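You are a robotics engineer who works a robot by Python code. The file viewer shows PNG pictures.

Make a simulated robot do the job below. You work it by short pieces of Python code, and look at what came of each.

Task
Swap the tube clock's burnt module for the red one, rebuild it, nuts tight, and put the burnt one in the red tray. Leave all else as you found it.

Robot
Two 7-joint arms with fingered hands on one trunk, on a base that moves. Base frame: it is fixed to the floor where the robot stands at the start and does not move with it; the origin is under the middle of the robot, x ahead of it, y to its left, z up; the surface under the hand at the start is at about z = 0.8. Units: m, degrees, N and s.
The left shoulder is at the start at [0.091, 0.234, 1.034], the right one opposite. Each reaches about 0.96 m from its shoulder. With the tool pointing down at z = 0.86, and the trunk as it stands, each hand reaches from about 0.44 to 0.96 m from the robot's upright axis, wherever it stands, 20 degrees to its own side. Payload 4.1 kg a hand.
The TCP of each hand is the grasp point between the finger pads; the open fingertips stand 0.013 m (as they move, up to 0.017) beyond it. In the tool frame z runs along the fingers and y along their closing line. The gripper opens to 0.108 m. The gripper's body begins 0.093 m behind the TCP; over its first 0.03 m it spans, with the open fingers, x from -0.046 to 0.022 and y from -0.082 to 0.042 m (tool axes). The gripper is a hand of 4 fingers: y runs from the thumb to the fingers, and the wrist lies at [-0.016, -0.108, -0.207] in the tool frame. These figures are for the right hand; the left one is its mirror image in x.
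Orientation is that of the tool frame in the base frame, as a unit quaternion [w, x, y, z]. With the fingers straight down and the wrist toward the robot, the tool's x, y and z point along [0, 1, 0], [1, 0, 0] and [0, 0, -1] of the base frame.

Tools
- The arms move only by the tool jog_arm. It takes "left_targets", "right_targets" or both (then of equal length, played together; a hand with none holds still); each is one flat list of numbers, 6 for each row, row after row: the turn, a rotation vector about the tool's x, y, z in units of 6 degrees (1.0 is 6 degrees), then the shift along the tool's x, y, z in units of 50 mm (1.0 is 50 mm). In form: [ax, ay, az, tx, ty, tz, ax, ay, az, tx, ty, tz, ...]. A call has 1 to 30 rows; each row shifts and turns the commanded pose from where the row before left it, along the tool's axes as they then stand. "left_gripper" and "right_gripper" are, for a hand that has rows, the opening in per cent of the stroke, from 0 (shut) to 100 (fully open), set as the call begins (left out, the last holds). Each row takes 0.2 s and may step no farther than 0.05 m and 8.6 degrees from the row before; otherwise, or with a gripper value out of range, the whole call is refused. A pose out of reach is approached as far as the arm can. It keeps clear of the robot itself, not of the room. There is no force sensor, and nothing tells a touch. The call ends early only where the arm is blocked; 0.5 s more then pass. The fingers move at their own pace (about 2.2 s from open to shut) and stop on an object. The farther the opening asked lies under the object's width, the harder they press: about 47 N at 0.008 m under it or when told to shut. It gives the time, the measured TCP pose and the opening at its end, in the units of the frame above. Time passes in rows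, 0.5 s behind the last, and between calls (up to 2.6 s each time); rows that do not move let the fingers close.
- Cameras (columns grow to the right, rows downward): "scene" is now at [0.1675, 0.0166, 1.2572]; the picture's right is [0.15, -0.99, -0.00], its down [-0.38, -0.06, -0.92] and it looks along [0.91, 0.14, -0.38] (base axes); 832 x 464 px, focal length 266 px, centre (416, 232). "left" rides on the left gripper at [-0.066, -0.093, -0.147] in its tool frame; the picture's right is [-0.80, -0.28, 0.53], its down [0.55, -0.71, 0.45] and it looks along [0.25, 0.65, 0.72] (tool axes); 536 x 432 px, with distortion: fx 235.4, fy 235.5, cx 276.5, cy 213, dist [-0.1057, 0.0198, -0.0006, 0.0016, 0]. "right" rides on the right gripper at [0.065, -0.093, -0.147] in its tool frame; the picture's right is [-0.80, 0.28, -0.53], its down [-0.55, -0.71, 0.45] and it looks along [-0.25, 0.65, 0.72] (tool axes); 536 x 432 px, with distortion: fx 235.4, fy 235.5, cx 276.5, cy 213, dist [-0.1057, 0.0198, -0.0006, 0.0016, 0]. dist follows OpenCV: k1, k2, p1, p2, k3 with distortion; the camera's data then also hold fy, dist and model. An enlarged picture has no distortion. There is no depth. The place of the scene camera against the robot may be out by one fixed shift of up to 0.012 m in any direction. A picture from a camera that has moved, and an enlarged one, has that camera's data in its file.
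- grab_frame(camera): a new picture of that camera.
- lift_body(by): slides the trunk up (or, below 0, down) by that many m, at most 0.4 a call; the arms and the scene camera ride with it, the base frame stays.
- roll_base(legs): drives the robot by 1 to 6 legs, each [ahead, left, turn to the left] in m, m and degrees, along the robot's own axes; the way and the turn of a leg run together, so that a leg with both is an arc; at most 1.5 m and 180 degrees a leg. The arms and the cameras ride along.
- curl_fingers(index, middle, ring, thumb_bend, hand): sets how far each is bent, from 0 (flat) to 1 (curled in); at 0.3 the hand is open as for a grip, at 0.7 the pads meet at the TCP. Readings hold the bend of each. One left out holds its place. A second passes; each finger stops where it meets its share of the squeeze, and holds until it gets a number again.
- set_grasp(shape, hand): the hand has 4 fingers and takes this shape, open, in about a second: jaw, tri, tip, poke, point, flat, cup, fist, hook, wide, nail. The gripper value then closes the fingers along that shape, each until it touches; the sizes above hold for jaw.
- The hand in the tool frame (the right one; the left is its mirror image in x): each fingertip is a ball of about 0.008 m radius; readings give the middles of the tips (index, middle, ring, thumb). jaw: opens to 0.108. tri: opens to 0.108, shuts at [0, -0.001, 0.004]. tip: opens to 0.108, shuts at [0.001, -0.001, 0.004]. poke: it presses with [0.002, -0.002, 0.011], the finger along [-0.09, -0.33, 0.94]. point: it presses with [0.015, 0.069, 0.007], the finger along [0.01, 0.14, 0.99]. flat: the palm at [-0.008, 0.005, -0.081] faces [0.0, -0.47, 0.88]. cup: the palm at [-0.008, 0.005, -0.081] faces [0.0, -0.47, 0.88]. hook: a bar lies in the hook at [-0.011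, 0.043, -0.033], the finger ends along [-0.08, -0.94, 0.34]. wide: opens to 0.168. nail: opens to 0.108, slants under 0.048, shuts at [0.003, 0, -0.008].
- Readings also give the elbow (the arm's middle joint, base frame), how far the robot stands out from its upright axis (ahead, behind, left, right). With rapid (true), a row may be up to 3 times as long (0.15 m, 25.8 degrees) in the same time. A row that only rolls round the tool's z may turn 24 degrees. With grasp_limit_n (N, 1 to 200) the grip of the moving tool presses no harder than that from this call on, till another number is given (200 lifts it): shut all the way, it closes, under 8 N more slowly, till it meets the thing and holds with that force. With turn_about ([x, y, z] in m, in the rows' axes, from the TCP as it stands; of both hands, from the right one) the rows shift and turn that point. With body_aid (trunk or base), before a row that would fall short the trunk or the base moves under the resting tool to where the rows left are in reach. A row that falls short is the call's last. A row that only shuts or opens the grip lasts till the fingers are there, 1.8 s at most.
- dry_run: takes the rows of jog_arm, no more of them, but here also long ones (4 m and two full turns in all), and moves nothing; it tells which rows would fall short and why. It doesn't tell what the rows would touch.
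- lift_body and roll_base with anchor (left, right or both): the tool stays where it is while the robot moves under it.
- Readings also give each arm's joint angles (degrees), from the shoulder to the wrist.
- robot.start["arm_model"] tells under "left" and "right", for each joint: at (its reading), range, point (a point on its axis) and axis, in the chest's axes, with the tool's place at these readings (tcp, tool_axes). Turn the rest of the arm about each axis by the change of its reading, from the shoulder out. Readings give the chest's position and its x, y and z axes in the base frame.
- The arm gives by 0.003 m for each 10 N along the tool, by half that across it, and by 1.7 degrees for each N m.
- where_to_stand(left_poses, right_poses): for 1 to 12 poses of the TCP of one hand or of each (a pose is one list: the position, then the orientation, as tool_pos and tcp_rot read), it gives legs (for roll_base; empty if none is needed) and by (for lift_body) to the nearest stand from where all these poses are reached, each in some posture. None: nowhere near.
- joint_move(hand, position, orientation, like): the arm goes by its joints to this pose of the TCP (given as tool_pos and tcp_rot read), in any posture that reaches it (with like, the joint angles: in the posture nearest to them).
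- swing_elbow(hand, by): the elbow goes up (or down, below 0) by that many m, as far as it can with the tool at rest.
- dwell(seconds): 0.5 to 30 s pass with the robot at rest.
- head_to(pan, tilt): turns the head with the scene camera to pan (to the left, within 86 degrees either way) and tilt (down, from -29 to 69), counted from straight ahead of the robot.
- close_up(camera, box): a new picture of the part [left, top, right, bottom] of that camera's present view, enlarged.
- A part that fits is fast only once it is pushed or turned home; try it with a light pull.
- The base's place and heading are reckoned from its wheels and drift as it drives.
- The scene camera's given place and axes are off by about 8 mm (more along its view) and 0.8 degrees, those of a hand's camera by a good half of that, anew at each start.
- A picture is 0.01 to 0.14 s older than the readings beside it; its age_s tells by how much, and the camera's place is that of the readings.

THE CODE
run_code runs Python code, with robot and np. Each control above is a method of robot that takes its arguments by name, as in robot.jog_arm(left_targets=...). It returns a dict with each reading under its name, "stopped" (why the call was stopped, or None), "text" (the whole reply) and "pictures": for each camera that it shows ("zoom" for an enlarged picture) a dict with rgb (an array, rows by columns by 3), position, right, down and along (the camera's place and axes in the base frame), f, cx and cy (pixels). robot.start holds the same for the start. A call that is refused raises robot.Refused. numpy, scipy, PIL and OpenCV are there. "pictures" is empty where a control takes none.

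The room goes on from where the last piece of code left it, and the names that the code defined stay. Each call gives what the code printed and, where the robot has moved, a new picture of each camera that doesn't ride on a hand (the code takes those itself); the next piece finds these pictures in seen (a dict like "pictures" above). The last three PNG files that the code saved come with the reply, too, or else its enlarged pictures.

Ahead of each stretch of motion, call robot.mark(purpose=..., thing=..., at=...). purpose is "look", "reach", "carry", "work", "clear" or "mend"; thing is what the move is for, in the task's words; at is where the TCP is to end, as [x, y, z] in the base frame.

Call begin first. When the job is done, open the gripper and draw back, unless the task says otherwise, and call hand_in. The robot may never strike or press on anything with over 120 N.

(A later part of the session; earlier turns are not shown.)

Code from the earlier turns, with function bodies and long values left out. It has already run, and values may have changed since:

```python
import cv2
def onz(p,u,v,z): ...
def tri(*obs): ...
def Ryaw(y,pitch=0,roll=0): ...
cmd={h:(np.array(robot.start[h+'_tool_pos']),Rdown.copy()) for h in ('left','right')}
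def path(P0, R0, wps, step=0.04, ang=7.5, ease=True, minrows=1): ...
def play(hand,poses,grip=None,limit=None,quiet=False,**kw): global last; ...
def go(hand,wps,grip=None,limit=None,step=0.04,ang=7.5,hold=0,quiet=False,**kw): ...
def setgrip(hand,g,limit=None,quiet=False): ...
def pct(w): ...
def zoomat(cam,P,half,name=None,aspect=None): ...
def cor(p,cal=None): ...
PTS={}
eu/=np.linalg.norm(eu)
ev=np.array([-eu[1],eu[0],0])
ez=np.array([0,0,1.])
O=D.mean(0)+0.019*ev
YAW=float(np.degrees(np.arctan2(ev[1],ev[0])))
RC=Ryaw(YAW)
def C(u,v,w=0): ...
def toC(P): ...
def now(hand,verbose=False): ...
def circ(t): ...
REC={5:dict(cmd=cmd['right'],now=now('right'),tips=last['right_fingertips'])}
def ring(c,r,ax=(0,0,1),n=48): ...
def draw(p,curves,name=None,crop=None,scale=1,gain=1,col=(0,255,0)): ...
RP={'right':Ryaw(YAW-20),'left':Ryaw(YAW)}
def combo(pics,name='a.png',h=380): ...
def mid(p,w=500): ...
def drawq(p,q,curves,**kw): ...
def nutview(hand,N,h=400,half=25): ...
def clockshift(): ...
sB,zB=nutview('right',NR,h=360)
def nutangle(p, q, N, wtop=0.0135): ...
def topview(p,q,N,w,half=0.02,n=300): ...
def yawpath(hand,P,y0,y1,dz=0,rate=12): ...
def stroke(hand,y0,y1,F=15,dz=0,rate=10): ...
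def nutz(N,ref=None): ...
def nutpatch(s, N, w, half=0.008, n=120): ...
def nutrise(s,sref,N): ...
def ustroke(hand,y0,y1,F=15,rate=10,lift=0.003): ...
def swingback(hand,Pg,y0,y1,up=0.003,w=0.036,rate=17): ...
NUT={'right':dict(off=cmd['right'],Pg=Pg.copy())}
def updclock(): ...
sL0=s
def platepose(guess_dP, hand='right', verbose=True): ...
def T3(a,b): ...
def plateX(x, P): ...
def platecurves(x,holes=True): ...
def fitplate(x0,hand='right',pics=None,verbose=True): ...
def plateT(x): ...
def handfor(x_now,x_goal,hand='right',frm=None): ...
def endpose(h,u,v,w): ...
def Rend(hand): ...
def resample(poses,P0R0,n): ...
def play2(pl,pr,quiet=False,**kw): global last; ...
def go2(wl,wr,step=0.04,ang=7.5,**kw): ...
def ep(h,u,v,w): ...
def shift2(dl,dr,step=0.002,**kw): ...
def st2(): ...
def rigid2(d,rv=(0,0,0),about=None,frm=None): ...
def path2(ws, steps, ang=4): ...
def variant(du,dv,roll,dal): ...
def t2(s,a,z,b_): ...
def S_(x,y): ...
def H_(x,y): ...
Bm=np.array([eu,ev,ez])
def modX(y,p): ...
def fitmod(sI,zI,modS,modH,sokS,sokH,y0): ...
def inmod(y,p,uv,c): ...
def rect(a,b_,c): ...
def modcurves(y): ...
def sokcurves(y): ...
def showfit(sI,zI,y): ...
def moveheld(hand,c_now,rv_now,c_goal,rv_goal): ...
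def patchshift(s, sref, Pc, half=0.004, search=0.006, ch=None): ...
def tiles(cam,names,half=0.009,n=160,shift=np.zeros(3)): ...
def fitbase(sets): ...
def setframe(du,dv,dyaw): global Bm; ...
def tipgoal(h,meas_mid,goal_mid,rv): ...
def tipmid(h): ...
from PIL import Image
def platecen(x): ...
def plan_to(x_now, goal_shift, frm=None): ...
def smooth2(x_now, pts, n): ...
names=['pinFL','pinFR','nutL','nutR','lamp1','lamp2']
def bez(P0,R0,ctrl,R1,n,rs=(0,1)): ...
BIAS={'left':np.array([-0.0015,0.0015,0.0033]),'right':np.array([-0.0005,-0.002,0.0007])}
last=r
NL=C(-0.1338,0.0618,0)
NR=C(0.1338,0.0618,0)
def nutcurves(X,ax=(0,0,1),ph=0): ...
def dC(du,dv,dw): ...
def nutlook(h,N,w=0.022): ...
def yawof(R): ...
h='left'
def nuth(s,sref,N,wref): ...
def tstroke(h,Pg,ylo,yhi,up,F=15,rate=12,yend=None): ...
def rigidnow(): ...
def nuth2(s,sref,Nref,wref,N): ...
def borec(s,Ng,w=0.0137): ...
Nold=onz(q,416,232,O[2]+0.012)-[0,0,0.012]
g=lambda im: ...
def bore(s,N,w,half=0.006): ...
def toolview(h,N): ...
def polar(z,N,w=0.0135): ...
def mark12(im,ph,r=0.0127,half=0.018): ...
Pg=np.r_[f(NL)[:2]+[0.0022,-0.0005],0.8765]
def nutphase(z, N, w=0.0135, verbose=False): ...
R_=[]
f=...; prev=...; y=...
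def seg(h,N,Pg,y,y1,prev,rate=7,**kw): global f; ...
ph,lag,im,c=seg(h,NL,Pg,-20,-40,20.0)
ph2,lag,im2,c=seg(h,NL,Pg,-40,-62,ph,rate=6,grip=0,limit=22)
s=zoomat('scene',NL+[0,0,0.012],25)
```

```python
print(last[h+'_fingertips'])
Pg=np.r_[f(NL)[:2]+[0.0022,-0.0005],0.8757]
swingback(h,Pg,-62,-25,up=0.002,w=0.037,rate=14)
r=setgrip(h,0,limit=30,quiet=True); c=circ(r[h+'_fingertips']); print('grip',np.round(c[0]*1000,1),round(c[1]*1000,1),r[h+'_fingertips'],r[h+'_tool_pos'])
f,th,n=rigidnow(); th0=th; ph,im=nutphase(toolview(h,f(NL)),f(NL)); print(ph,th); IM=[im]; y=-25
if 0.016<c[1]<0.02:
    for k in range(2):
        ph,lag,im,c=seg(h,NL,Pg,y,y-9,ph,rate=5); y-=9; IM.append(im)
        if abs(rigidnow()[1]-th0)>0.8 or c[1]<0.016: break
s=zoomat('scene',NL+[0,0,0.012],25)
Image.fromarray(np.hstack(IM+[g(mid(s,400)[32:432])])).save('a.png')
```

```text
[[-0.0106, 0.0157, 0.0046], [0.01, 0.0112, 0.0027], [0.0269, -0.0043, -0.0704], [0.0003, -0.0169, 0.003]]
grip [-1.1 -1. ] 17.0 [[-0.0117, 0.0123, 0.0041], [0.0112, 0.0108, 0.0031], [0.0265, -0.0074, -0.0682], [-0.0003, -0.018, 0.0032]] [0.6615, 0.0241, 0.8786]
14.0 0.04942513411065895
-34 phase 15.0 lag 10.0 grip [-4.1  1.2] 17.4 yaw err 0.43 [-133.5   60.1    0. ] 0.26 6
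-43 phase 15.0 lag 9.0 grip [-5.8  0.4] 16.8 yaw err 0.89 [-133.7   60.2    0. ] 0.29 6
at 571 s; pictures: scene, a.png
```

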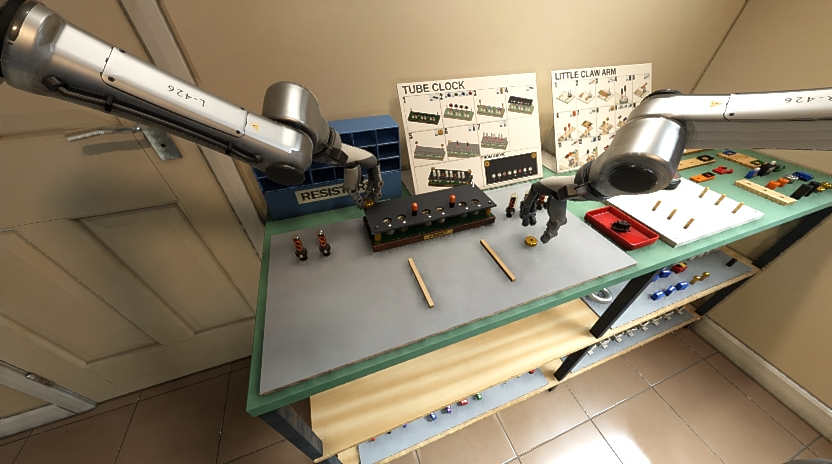

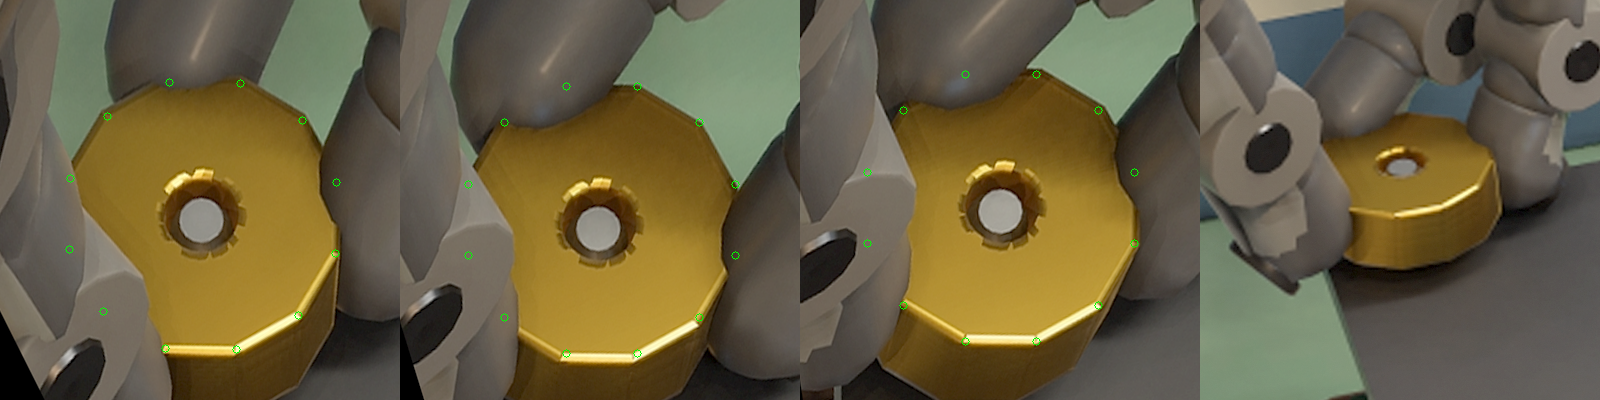

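```python
h='right'
z=zoomat(h,NUT[h]['c'],55); P,R=now(h,1)
draw(z,[ring(NUT[h]['c'],0.0127),ring(NUT[h]['c'],0.003)],'b.png',gain=1.2)
PL,RL=cmd['left']; HL=REC[1]['park'][0]*[1,1,0]+[0,0,0.922]
pl=[(PL,RL)]*3+bez(PL,RL,[PL+[0,0,0.06],HL+[0,0,0.02],HL],RP['left'],11,rs=(0.15,1))
PR,RR=cmd['right']; T=PR+[0.0015,0.002,0.825-0.8545]
pr=[(PR,RR)]*8+path(PR,RR,[(T*[1,1,0]+[0,0,PR[2]-0.012],RR),(T,RR)],step=0.009); pr=pr+[pr[-1]]*(len(pl)-len(pr))
print(len(pl),len(pr),[np.round(toC(p[0])*1000).astype(int).tolist() for p in pl])
robot.mark(purpose='reach',thing='right nut',at=[float(a) for a in T])
play2(pl,pr,quiet=True,left_gripper=pct(0.036))
now(h,1)
z=zoomat(h,NUT[h]['c'],55); s=zoomat('scene',NUT[h]['c'],25); s2=zoomat('scene',NL+[0,0,0.01],25)
combo([draw(z,[],gain=1.2),mid(s,500),g(mid(s2,400))],h=430)
```

```text
now right [ 0.5494 -0.328   0.8555] err [-0.4 -3.7  2. ] rot [ 0.2  -0.15  0.02] C [ 186.4 -123.2  -18.2]
14 14 [[-133, 64, 2], [-133, 64, 2], [-133, 64, 2], [-134, 63, 9], [-138, 61, 22], [-148, 55, 35], [-161, 48, 45], [-175, 40, 51], [-190, 31, 56], [-205, 23, 58], [-221, 14, 58], [-233, 7, 57], [-242, 2, 53], [-244, 1, 48]]
now right [ 0.5513 -0.3257  0.8246] err [ 0.  -3.4  0.7] rot [ 0.32 -0.26  0.03] C [ 184.6 -120.9  -49. ]
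at 576 s; pictures: scene, b.png, a.png
```

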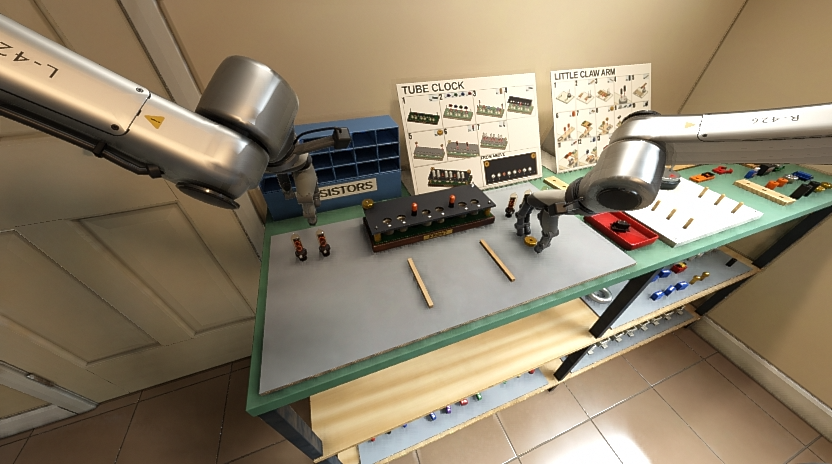

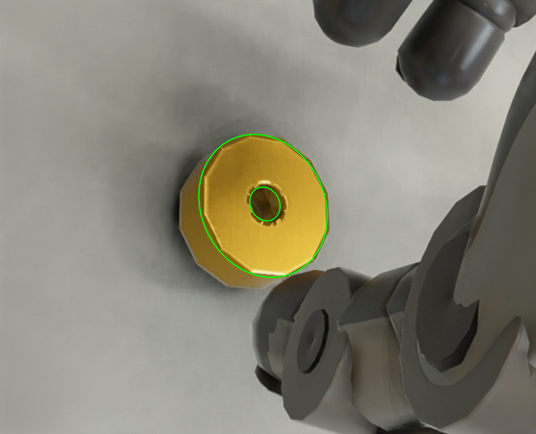

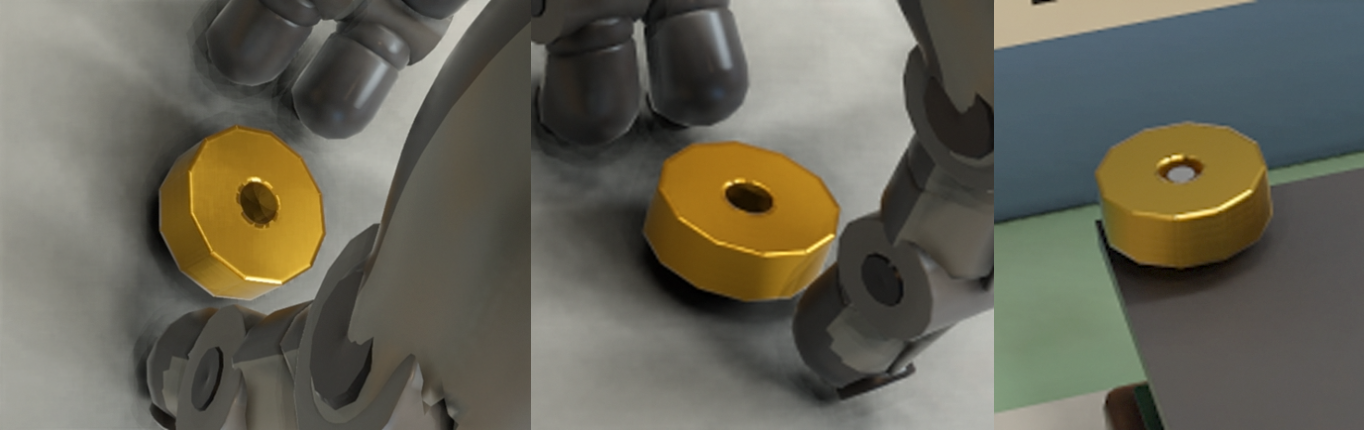

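```python
def updrigid():
    global O,eu,ev,YAW,RC,Bm,NL,NR
    f,th,n=rigidnow()
    if n<4: print('few dots',n); return
    On=f(O); e1=f(O+eu)-On; print('clock moved',np.round(toC(On)*1000,2),round(th,2))
    for k in PTS: PTS[k]=f(PTS[k])
    O=On; eu=e1/np.linalg.norm(e1); ev=np.array([-eu[1],eu[0],0]); YAW=float(np.degrees(np.arctan2(ev[1],ev[0]))); RC=Ryaw(YAW); Bm=np.array([eu,ev,ez])
    NL=C(-0.1338,0.0618,0); NR=C(0.1338,0.0618,0)
updrigid()
a,zs=tiles('scene',names); Image.fromarray(a).resize((1440,240)).save('b.png')
r=setgrip(h,0,limit=15,quiet=True); c=circ(r[h+'_fingertips']); print(np.round(c[0]*1000,1),round(c[1]*1000,1),r[h+'_fingertips'],r[h+'_tool_pos'])
assert 0.0165<c[1]<0.02
BIAS['right']=np.array([-0.0005,-0.003,0.0008])
P0=cmd[h][0]; H=NR+[0,0,0.024]-BIAS[h]
ps=bez(*cmd[h],[P0+[0,0,0.12]-0.01*eu,H+[0,0,0.045]-0.03*ev,H],Ryaw(18),15,rs=(0.15,0.9))
print([np.round(toC(p[0])*1000).astype(int).tolist() for p in ps])
```

```text
clock moved [ 0.56 -1.23  0.  ] 0.33
[0.5 1.4] 18.1 [[0.0097, 0.017, 0.003], [-0.0103, 0.0159, 0.0049], [-0.0273, -0.0066, -0.0648], [-0.0001, -0.0167, 0.0023]] [0.5515, -0.3267, 0.8256]
[[179, -120, -42], [178, -118, -26], [175, -112, -8], [171, -103, 9], [166, -91, 24], [162, -75, 35], [157, -58, 43], [152, -40, 49], [147, -21, 51], [142, -2, 51], [138, 17, 49], [135, 36, 43], [132, 50, 35], [131, 59, 28], [131, 63, 23]]
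at 577 s; pictures: scene, b.png
```

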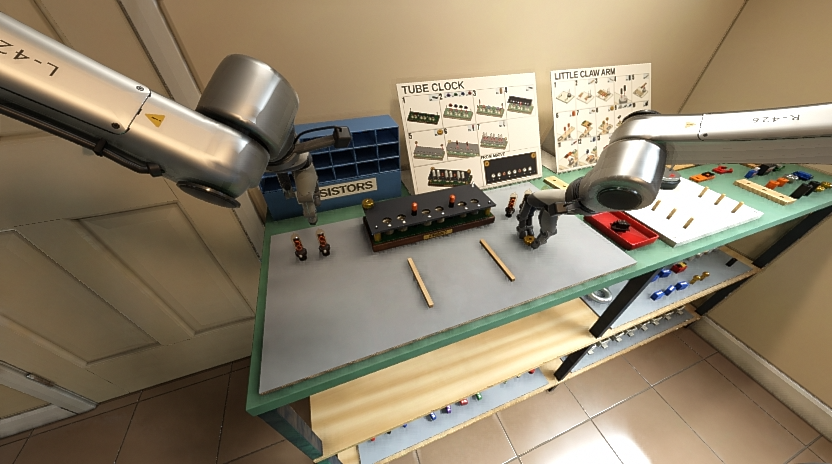

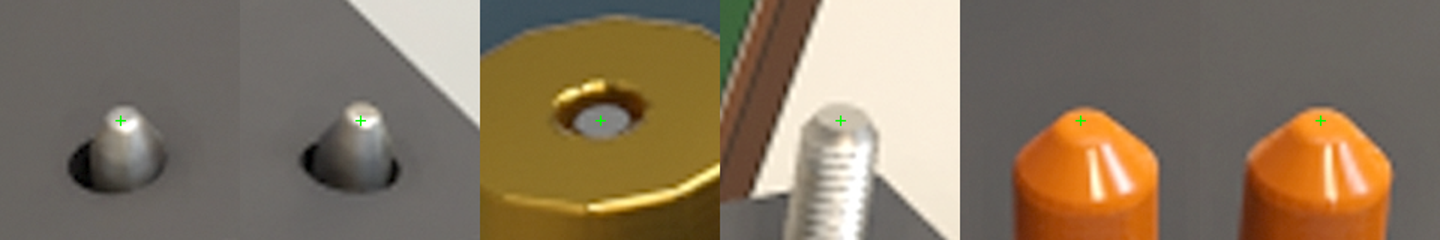

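```python
robot.mark(purpose='carry',thing='right nut',at=[float(a) for a in NR+[0,0,0.011]])
r=play(h,ps,quiet=True); c=circ(r[h+'_fingertips']); print(np.round(c[0]*1000,1),round(c[1]*1000,1))
NUT[h]['xt']=np.array([0.0005,0.0012,-0.0058])
z,qa,s,qs,P2,R2=nutlook(h,NR)
```

```text
[0.7 0.7] 17.4
locate right [3, 4, 5] corr [-0.  -0.2  0.4] [-0.01  0.01  0.05] res 0.2 C [134.   61.2  25.2] vs cmd [-1.1 -3.3  2. ]
bore top predicted [133.4  62.3  31. ]
at 581 s; pictures: scene, a.png
```

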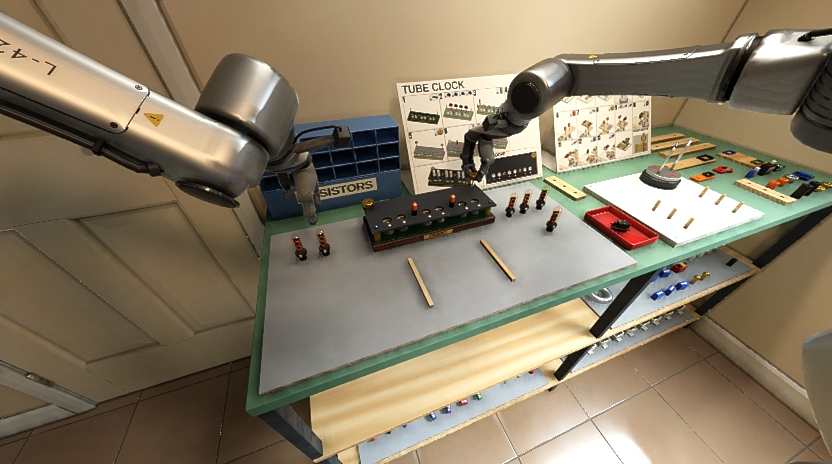

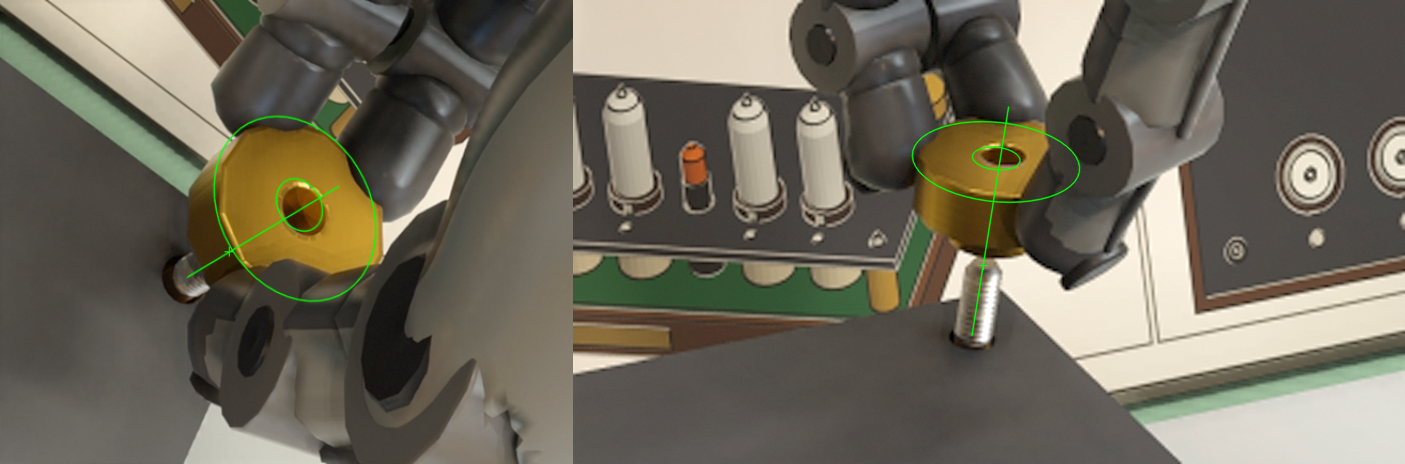

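```python
X,res=tri((qa,283.4,195.5),(qs,429,155)); print(np.round(toC(X)*1000,1),res,'tool',np.round((X-P2)@R2*1000,1))
rows=[]
for ax in (ez,ez+0.08*ev):
    rows.append(np.hstack([drawq(z,qa,nutcurves(X,ax),gain=1.4,crop=(150,100,380,280),scale=3),draw(s,nutcurves(X,ax),gain=1.5,crop=(310,100,550,280),scale=3)]))
Image.fromarray(np.vstack(rows)).save('a.png')
```

```text
[133.7  61.3  32.1] [0.0, 0.0] tool [ 0.3  0.2 -6.8]
at 581 s; pictures: a.png
```

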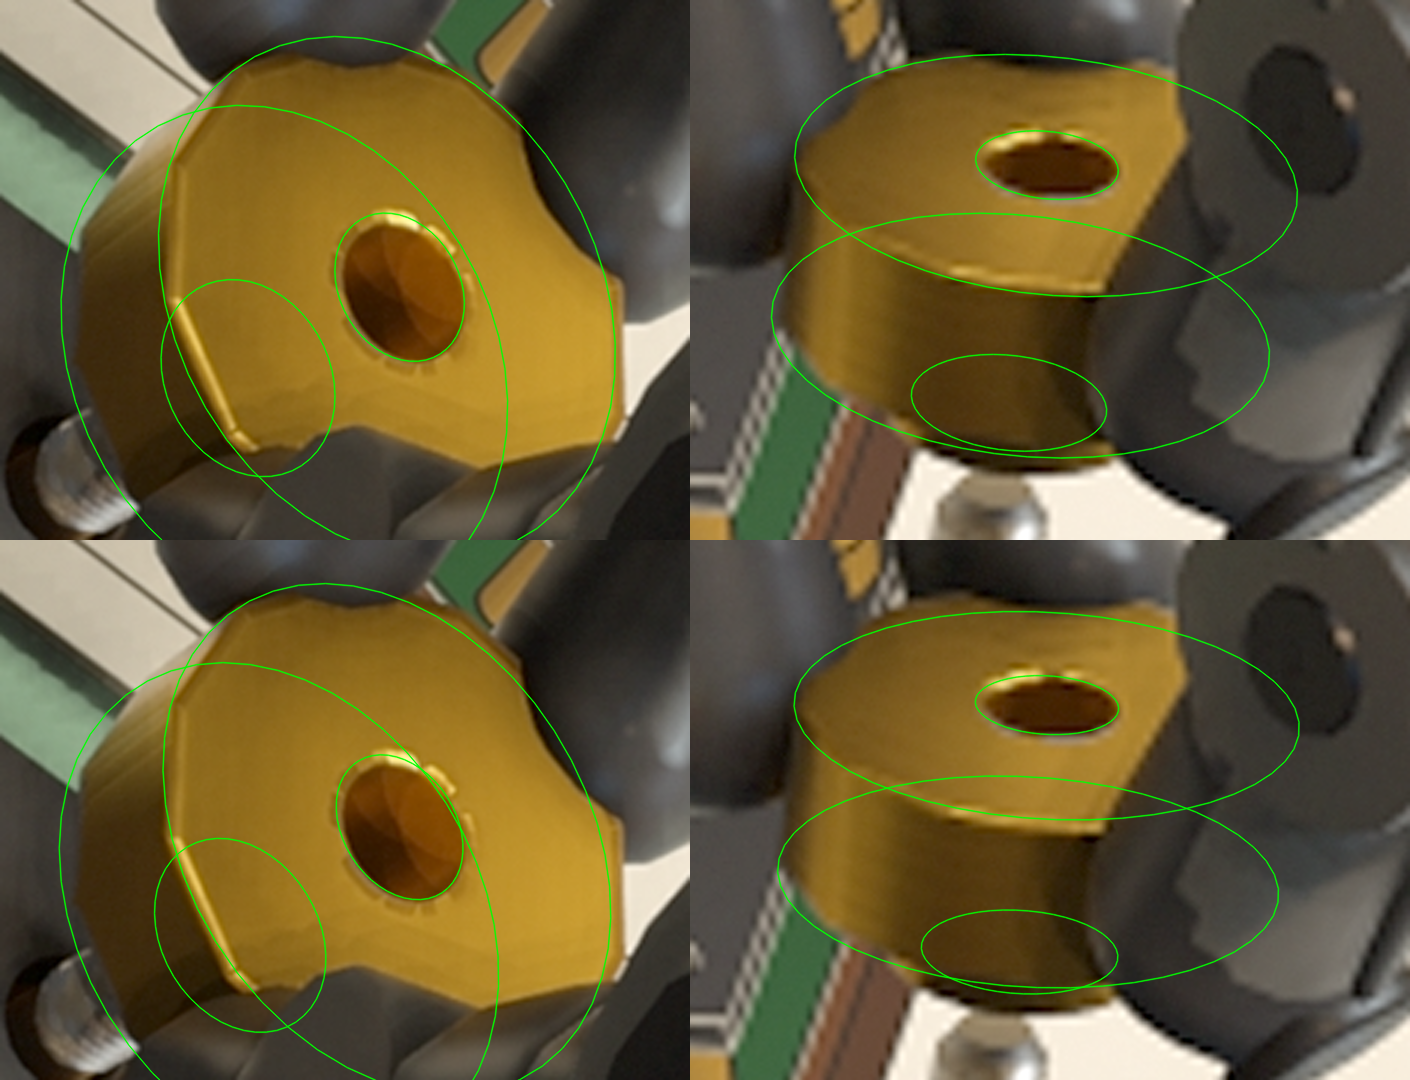

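```python
NUT[h]['xt']=(X-P2)@R2
P,R=cmd[h]
go(h,[(P+dC(-0.1,0.6,-4.5),R,0.004),(P+dC(-0.1,0.6,-15.3),R,0.0025)],quiet=True)
z,qa,s,qs,P2,R2=nutlook(h,NR); print(circ(last[h+'_fingertips']),last[h+'_fingertips']); clockshift(); print(cmd[h][0],NR)
```

```text
locate right [3, 4, 5] corr [ 0.1 -0.9 -0.6] [-0.02 -0.01  0.02] res 0.1 C [134.2  62.2  10.8] vs cmd [-0.6 -3.5  2.9]
bore top predicted [133.8  62.3  17.7]
(array([0.0007, 0.0007]), np.float64(0.01741902586945286)) [[0.0092, 0.0159, 0.0038], [-0.0094, 0.0149, 0.0036], [-0.0274, -0.0047, -0.0708], [-0.0001, -0.0167, 0.0023]]
clock dots shift uv [(0, [0.0, 0.0]), (1, [0.0, -0.0]), (2, [-0.1, 0.0]), (3, [-0.1, 0.0]), (4, [-0.1, -0.1]), (5, [-0.1, 0.0])]
[ 0.7197 -0.2344  0.8816] [ 0.7186 -0.2376  0.8737]
at 583 s; pictures: scene, a.png
```

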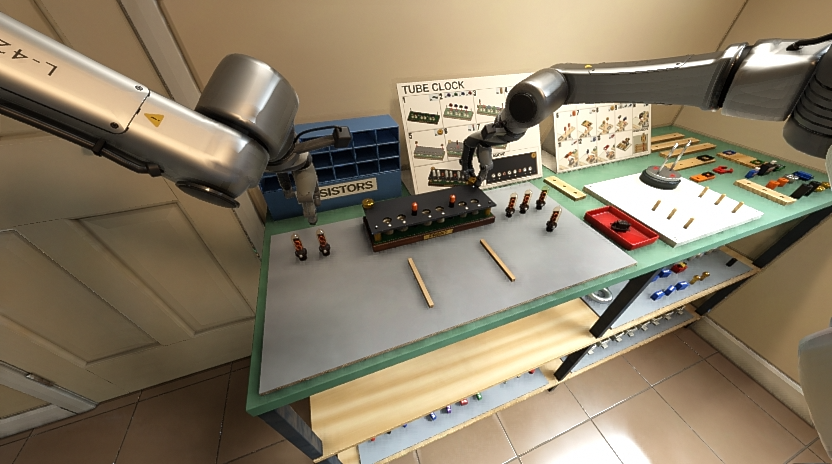

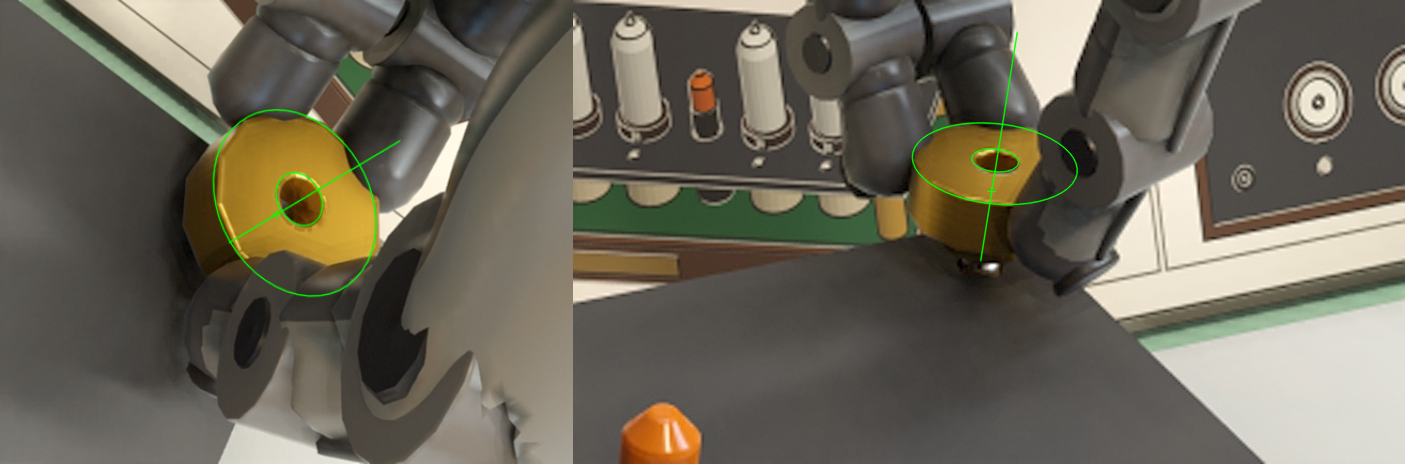

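```python
h='right'
robot.mark(purpose='work',thing='right nut',at=[float(a) for a in NR+[0,0,0.008]])
Pg=np.array([0.7194,-0.2353,0.8806])
r=play(h,[(Pg,Ryaw(18))]+yawpath(h,Pg,18,-120,0,rate=11),quiet=True)
print(circ(r[h+'_fingertips'])); now(h,1)
f,th,n=rigidnow(); NRref=f(NR); print(np.round(toC(NRref)*1000,1),th,n)
sRa=zoomat('scene',NR+[0,0,0.012],22); z=zoomat(h,NR+[0,0,0.012],50)
X=NRref+[0,0,0.017]
combo([draw(z,nutcurves(X)[:2],gain=1.4),draw(sRa,nutcurves(X)[:2],gain=1.5)],h=464)
```

```text
(array([0.0019, 0.0001]), np.float64(0.017682136102677264))
now right [ 0.7194 -0.2388  0.883 ] err [-0.  -3.5  2.4] rot [-0.08 -0.31  0.05] C [135.1  62.3   9.3]
[133.9  61.9   0. ] -0.002024687306994302 6
at 586 s; pictures: scene, a.png
```

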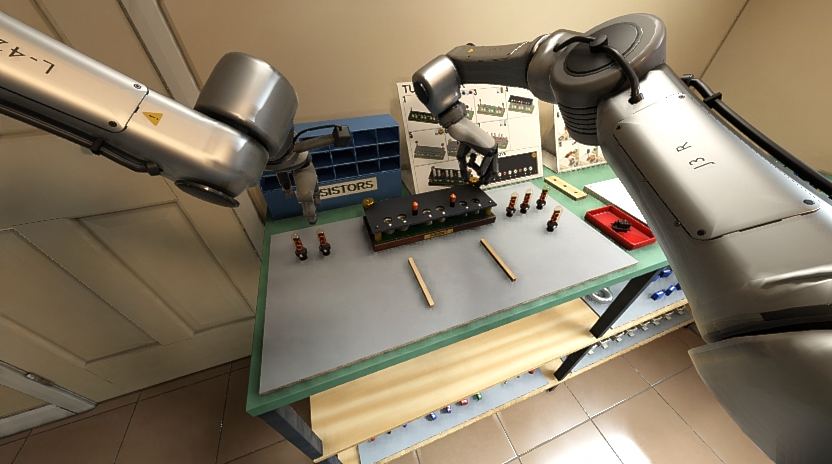

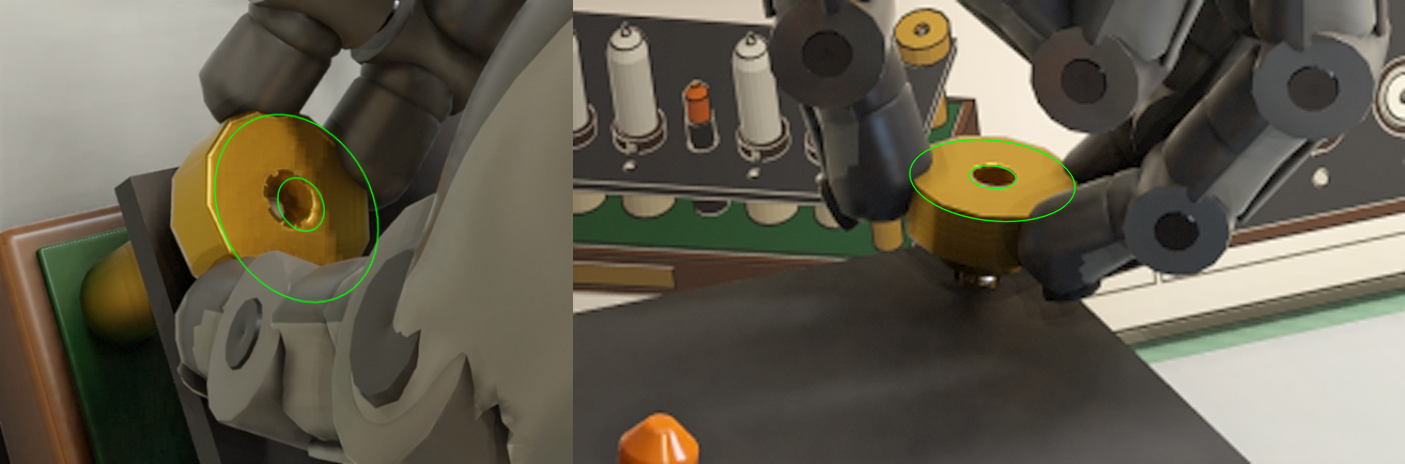

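```python
pics=[]
def rstrokes(n,stop=14.0):
    global Pg,f,s
    for k in range(n):
        Pg=np.r_[f(NR)[:2]+[0.0008,0.0024],max(Pg[2]-0.0003,0.8782)]
        tstroke(h,Pg,-120,18,up=0.0004 if Pg[2]>0.8792 else 0.001)
        f,th,n_=rigidnow(); s=zoomat('scene',NR+[0,0,0.012],22); hgt=nuth2(s,sRa,NRref,0.0172,f(NR)); print(hgt,np.round(toC(f(NR))*1000,1),last['clock']); pics.append(mid(s,330))
        if hgt[0]<stop: break
rstrokes(5)
combo(pics,h=464)
```

```text
grip [ 2.2 -0.1] 18.5 after [0.8 0.8] 17.2 z 0.8806 (16.9, 0.0, 0.98) [133.9  62.1   0. ] 594.8
grip [ 2.5 -1.2] 19.5 after [2.  0.5] 17.3 z 0.8807 (16.5, -0.1, 0.99) [133.8  62.    0. ] 603.0
grip [ 0.3 -0.3] 18.0 after [ 1.7 -0.5] 17.3 z 0.8811 (16.1, 0.0, 0.99) [133.9  61.9   0. ] 611.7
grip [-0.6 -0.2] 17.9 after [0.3 0.4] 17.6 z 0.8796 (15.7, 0.0, 0.99) [134.2  60.7   0. ] 619.8
grip [-0.7  1.1] 17.9 after [1.9 0.6] 17.3 z 0.8805 (15.3, 0.0, 0.99) [134.4  59.9   0. ] 628.6
at 629 s; pictures: scene, a.png
```

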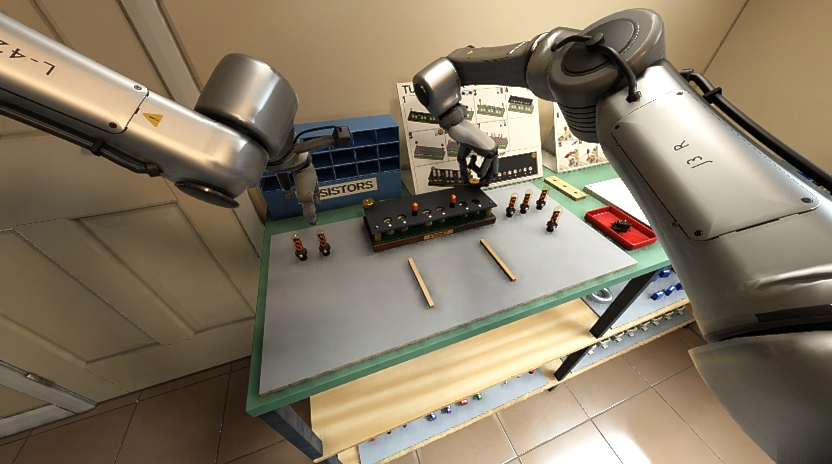

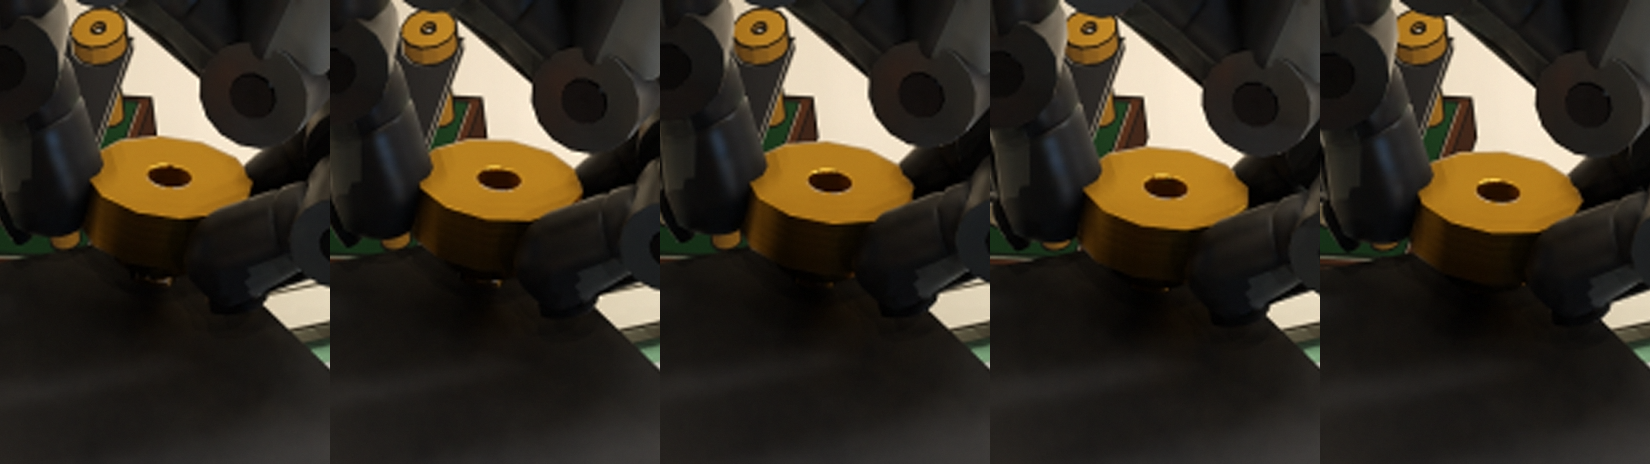

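```python
pics=[]
def rstrokes(n,stop=14.0):
    global Pg,f,s
    for k in range(n):
        Pg=np.r_[f(NR)[:2]+[0.0016,0.0026],max(Pg[2]-0.0003,0.8782)]
        tstroke(h,Pg,-120,18,up=0.0004 if Pg[2]>0.8792 else 0.001)
        f,th,n_=rigidnow(); s=zoomat('scene',NR+[0,0,0.012],22); hgt=nuth2(s,sRa,NRref,0.0172,f(NR)); print(hgt,np.round(toC(f(NR))*1000,1),last['clock']); pics.append(mid(s,330))
        if hgt[0]<stop: break
    return hgt
hgt=rstrokes(4,13.9)
combo(pics,'b.png',h=464)
q=cor(sB); NoldR=onz(q,416,232,O[2]+0.012)-[0,0,0.012]
combo([g(borec(sB,NoldR)),g(borec(s,f(NR)))],h=500)
```

```text
grip [ 0.1 -0.7] 17.9 after [0.1 0.1] 17.2 z 0.8795 (14.9, 0.0, 0.99) [134.3  60.    0. ] 637.3
grip [ 0.6 -0.9] 18.3 after [ 1.2 -0.6] 18.2 z 0.8795 (14.6, -0.1, 0.98) [134.4  60.1   0. ] 645.5
grip [0.8 0. ] 18.3 after [ 1.6 -0.2] 18.2 z 0.8797 (14.3, 0.0, 0.94) [134.4  60.2   0. ] 654.1
grip [-0.1  0.3] 17.4 after [-0.3  0.1] 17.6 z 0.8792 (13.9, 0.0, 0.86) [134.4  60.2   0. ] 663.0
at 663 s; pictures: scene, b.png, a.png
```

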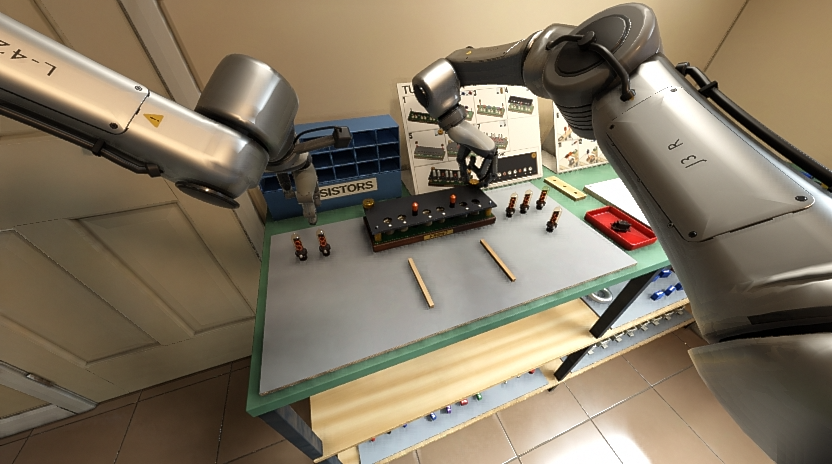

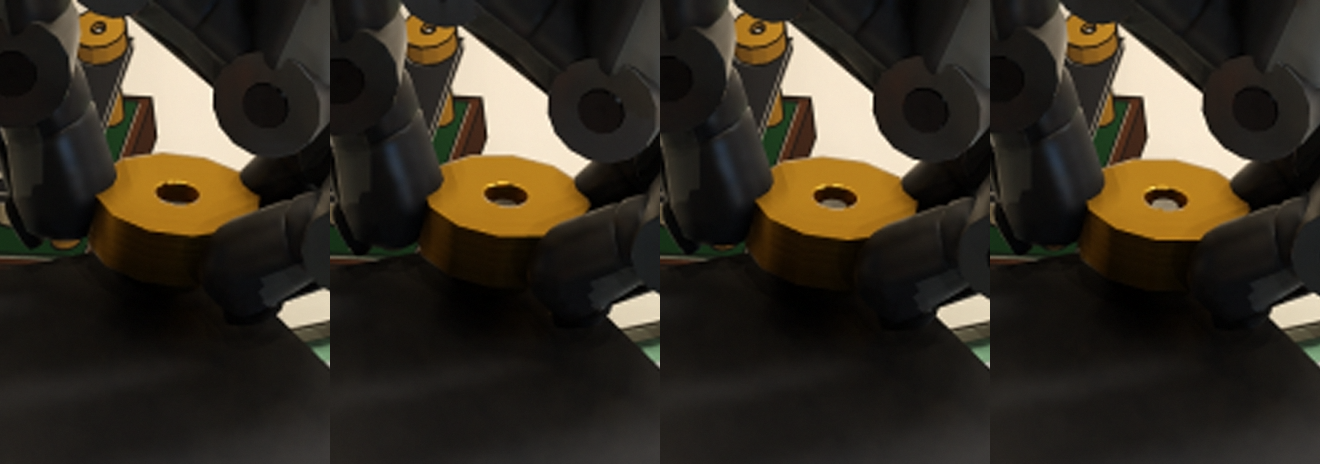

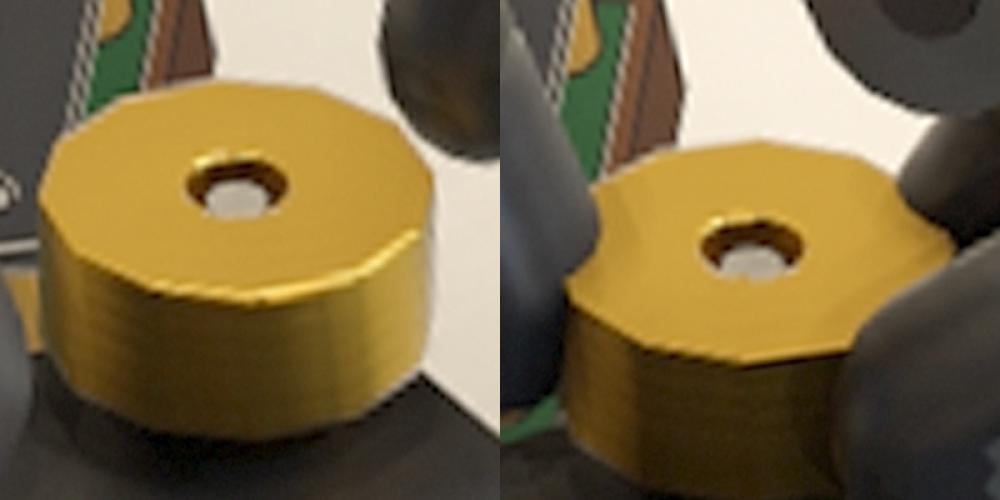

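```python
Pg=np.r_[f(NR)[:2]+[0.0016,0.0026],0.8778]
swingback(h,Pg,-120,18,up=0.0012,w=0.037,rate=18)
r=setgrip(h,0,limit=20,quiet=True); c=circ(r[h+'_fingertips']); print('grip',np.round(c[0]*1000,1),round(c[1]*1000,1),r[h+'_tool_pos'])
assert 0.016<c[1]<0.02
f,th,n=rigidnow(); th0=th; ph,im=nutphase(toolview(h,f(NR)),f(NR)); print(ph,th); IM=[im]; y=18
for y1 in (-57,-80,-100,-120):
    ph,lag,im,c=seg(h,NR,Pg,y,y1,ph,rate=9); y=y1; IM.append(im)
    if abs(lag)>5 or abs(rigidnow()[1]-th0)>0.8 or c[1]<0.016: break
Image.fromarray(np.hstack(IM)).save('a.png')
```

```text
grip [1.9 0.1] 18.4 [0.7172, -0.2378, 0.8784]
23.0 -0.3696348777699446
-57 phase 11.0 lag 3.0 grip [1.9 0. ] 17.5 yaw err 0.22 [134.3  60.3   0. ] -0.33 6
-80 phase 10.0 lag -8.0 grip [1.4 0.2] 17.6 yaw err 0.43 [134.4  60.3   0. ] -0.35 6
at 672 s; pictures: scene, a.png
```

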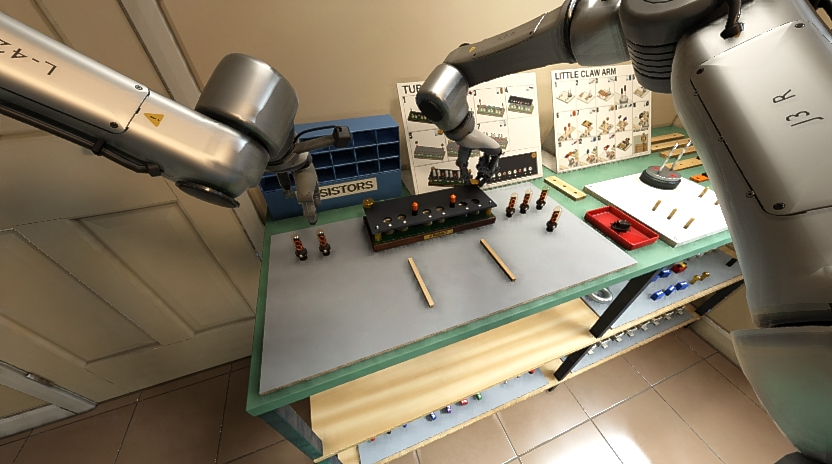

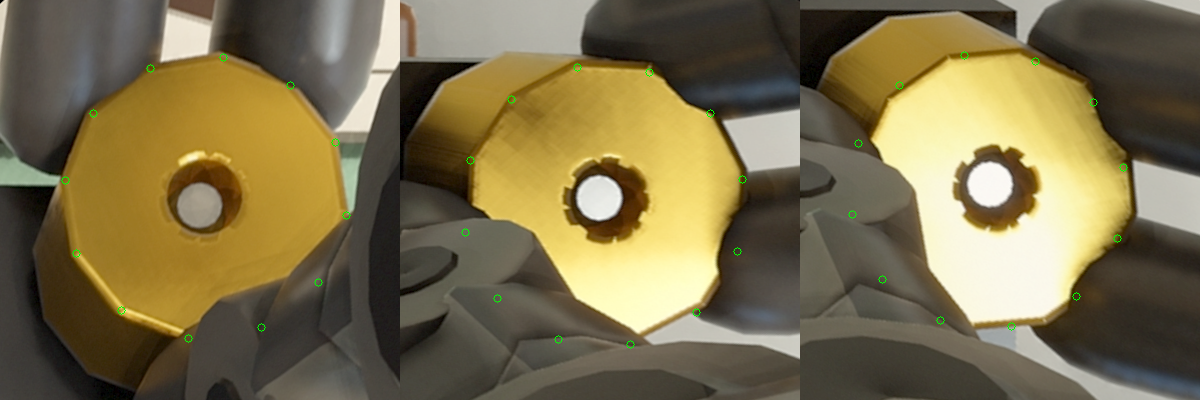

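```python
def nutphase(z,N,w=0.0135,verbose=False):
    im=topview(z,cor(z),N,w,0.018,400).astype(np.float32); k=400/36.
    lum=cv2.GaussianBlur(np.log(im[...,:2].sum(2)+30),(0,0),0.9)
    gx,gy=cv2.Sobel(lum,cv2.CV_32F,1,0)/8,cv2.Sobel(lum,cv2.CV_32F,0,1)/8
    def samp(A,p): return cv2.remap(A,p[...,0].astype(np.float32),p[...,1].astype(np.float32),cv2.INTER_LINEAR)
    a=np.linspace(0,2*np.pi,60,endpoint=False); d=np.c_[np.cos(a),np.sin(a)]
    cs=np.array([(x,y) for x in range(165,236) for y in range(165,236)],float); best=(-1,)
    for r in (3.1,3.4):
        p=cs[:,None]+d[None]*r*k; sc=np.clip(np.abs(samp(gx,p)*d[:,0]+samp(gy,p)*d[:,1]),0,0.04).sum(1); j=sc.argmax()
        if sc[j]>best[0]: best=(sc[j],cs[j])
    c0=best[1]; t=np.linspace(0.05,0.95,10); cs=np.array([c0+(x,y) for x in range(-5,6) for y in range(-5,6)]); best=(-1,)
    for r in (12.2,12.5,12.8):
        for ph in np.arange(0,30,1.):
            a=np.radians(ph+30*np.arange(13)); c=np.c_[np.cos(a),-np.sin(a)]*r*k
            p=(c[:-1,None]*(1-t[None,:,None])+c[1:,None]*t[None,:,None]).reshape(-1,2); nn=np.repeat(c[:-1]+c[1:],len(t),0); nn/=np.linalg.norm(nn,axis=1)[:,None]
            pp=cs[:,None]+p[None]; gxx,gyy=samp(gx,pp),samp(gy,pp)
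            sc=np.clip(np.abs(gxx*nn[:,0]+gyy*nn[:,1])-2*np.abs(gxx*nn[:,1]-gyy*nn[:,0]),0,0.06).sum(1); j=sc.argmax()
            if sc[j]>best[0]: best=(sc[j],ph,r,*cs[j])
    _,ph,r,x,y=best; out=np.ascontiguousarray(im.astype(np.uint8)); out=g(out) if np.median(out[...,0])<130 else out
    for a in np.radians(ph+30*np.arange(12)): cv2.circle(out,(int(x+np.cos(a)*r*k),int(y-np.sin(a)*r*k)),4,(0,255,0),1)
    return ph,out
ph,im=nutphase(toolview(h,f(NR)),f(NR)); print(ph); IM=[im]
if 17<=ph<=23:
    for y1 in (-100,-120):
        ph,lag,im,c=seg(h,NR,Pg,y,y1,ph,rate=8); y=y1; IM.append(im)
        if abs(rigidnow()[1]-th0)>0.8 or c[1]<0.016: break
Image.fromarray(np.hstack(IM)).save('a.png')
```

```text
20.0
-100 phase 1.0 lag 1.0 grip [1.4 0.2] 17.6 yaw err 0.06 [134.4  61.3   0. ] -0.12 6
-120 phase 11.0 lag 0.0 grip [1.4 0.2] 17.6 yaw err 0.25 [134.4  61.3   0. ] -0.15 6
at 675 s; pictures: scene, a.png
```

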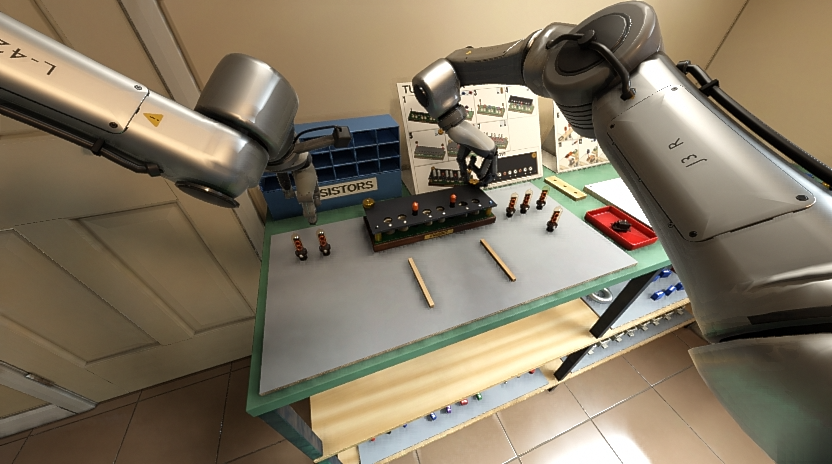

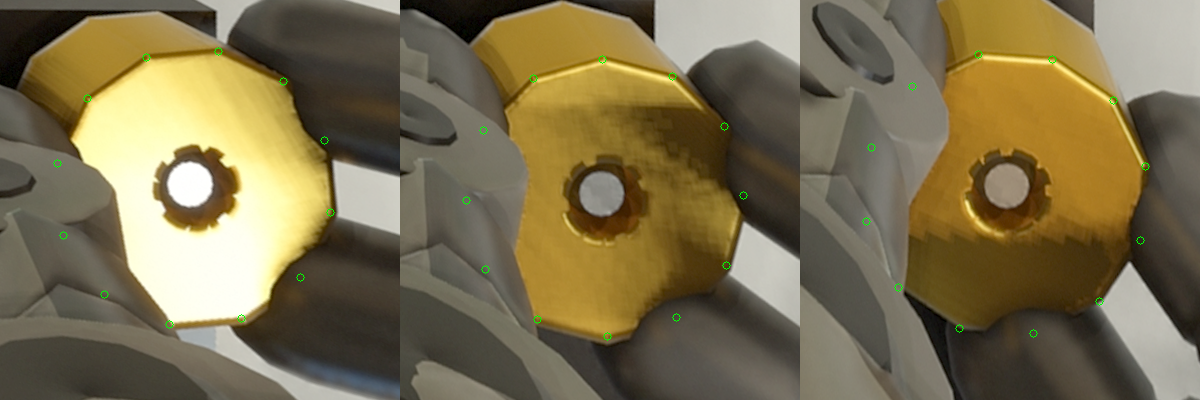

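```python
Pg=np.r_[f(NR)[:2]+[0.0012,0.0026],0.8775]
swingback(h,Pg,-120,10,up=0.0015,w=0.037,rate=18)
r=setgrip(h,0,limit=24,quiet=True); c=circ(r[h+'_fingertips']); print('grip',np.round(c[0]*1000,1),round(c[1]*1000,1),r[h+'_tool_pos'])
assert 0.016<c[1]<0.02
f,th,n=rigidnow(); th0=th; ph,im=nutphase(toolview(h,f(NR)),f(NR)); print(ph,th); IM=[im]; y=10
for y1 in (-8,-26,-44,-62,-80):
    ph,lag,im,c=seg(h,NR,Pg,y,y1,ph,rate=8); y=y1; IM.append(im)
    if abs(lag)>6 or abs(rigidnow()[1]-th0)>0.8 or c[1]<0.016: break
Image.fromarray(np.hstack(IM[-4:])).save('a.png')
```

```text
grip [ 0.7 -0.2] 18.2 [0.7187, -0.2411, 0.8792]
11.0 -0.1403016235336576
-8 phase 2.0 lag 9.0 grip [1.3 0.2] 16.7 yaw err 0.17 [134.4  61.2   0. ] -0.16 6
at 682 s; pictures: scene, a.png
```

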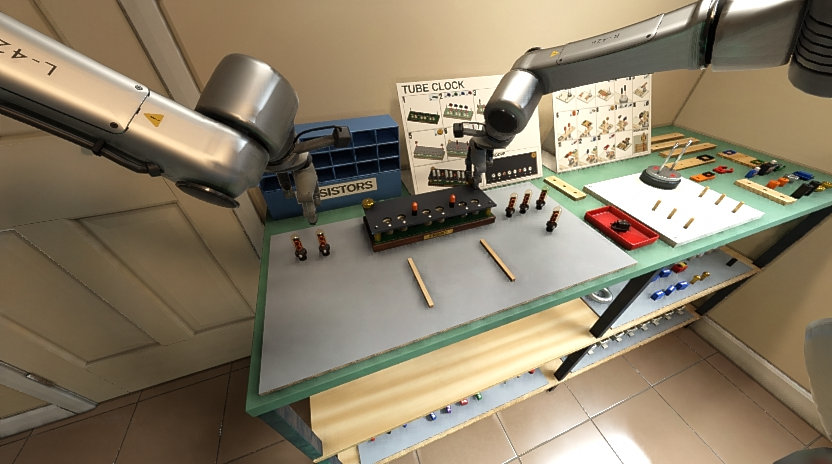

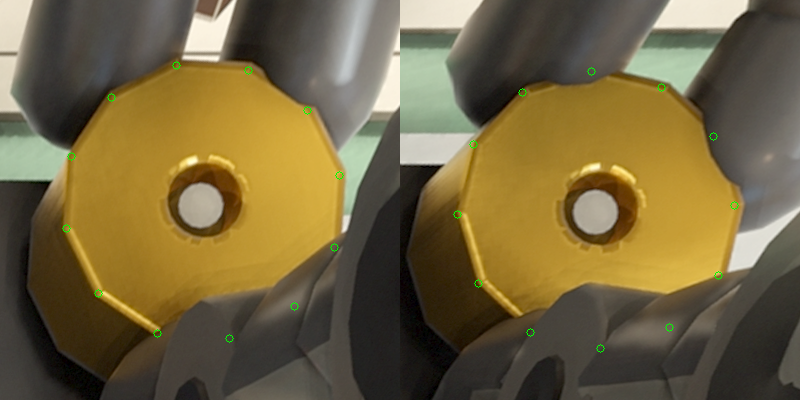

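```python
IM=[im]; stuck=0
for k in range(4):
    y1=y-13; p0=ph
    ph,lag,im,c=seg(h,NR,Pg,y,y1,ph,rate=7); y=y1; IM.append(im)
    stuck=stuck+1 if abs((ph-p0+15)%30-15)<=2 else 0
    if stuck>=2 or abs(rigidnow()[1]-th0)>0.8 or c[1]<0.016: break
s=zoomat('scene',NR+[0,0,0.012],22)
Image.fromarray(np.hstack(IM[-3:]+[g(mid(s,400)[32:432])])).save('a.png'); print(last[h+'_fingertips'])
```

```text
-21 phase 21.0 lag 2.0 grip [2.2 0.6] 17.3 yaw err 0.17 [134.4  61.2   0. ] -0.17 6
-34 phase 13.0 lag 5.0 grip [ 3. -0.] 17.4 yaw err 0.47 [134.3  61.2   0. ] -0.16 6
-47 phase 2.0 lag 2.0 grip [2.3 0.2] 17.6 yaw err 0.49 [134.2  61.6   0. ] -0.05 6
-60 phase 27.0 lag 8.0 grip [ 5.9 -0.5] 17.8 yaw err 0.82 [133.9  64.    0. ] 0.45 6
[[0.0104, 0.0167, 0.005], [-0.009, 0.0093, 0.0026], [-0.0274, -0.0045, -0.0706], [-0.0003, -0.0172, 0.0023]]
at 686 s; pictures: scene, a.png
```

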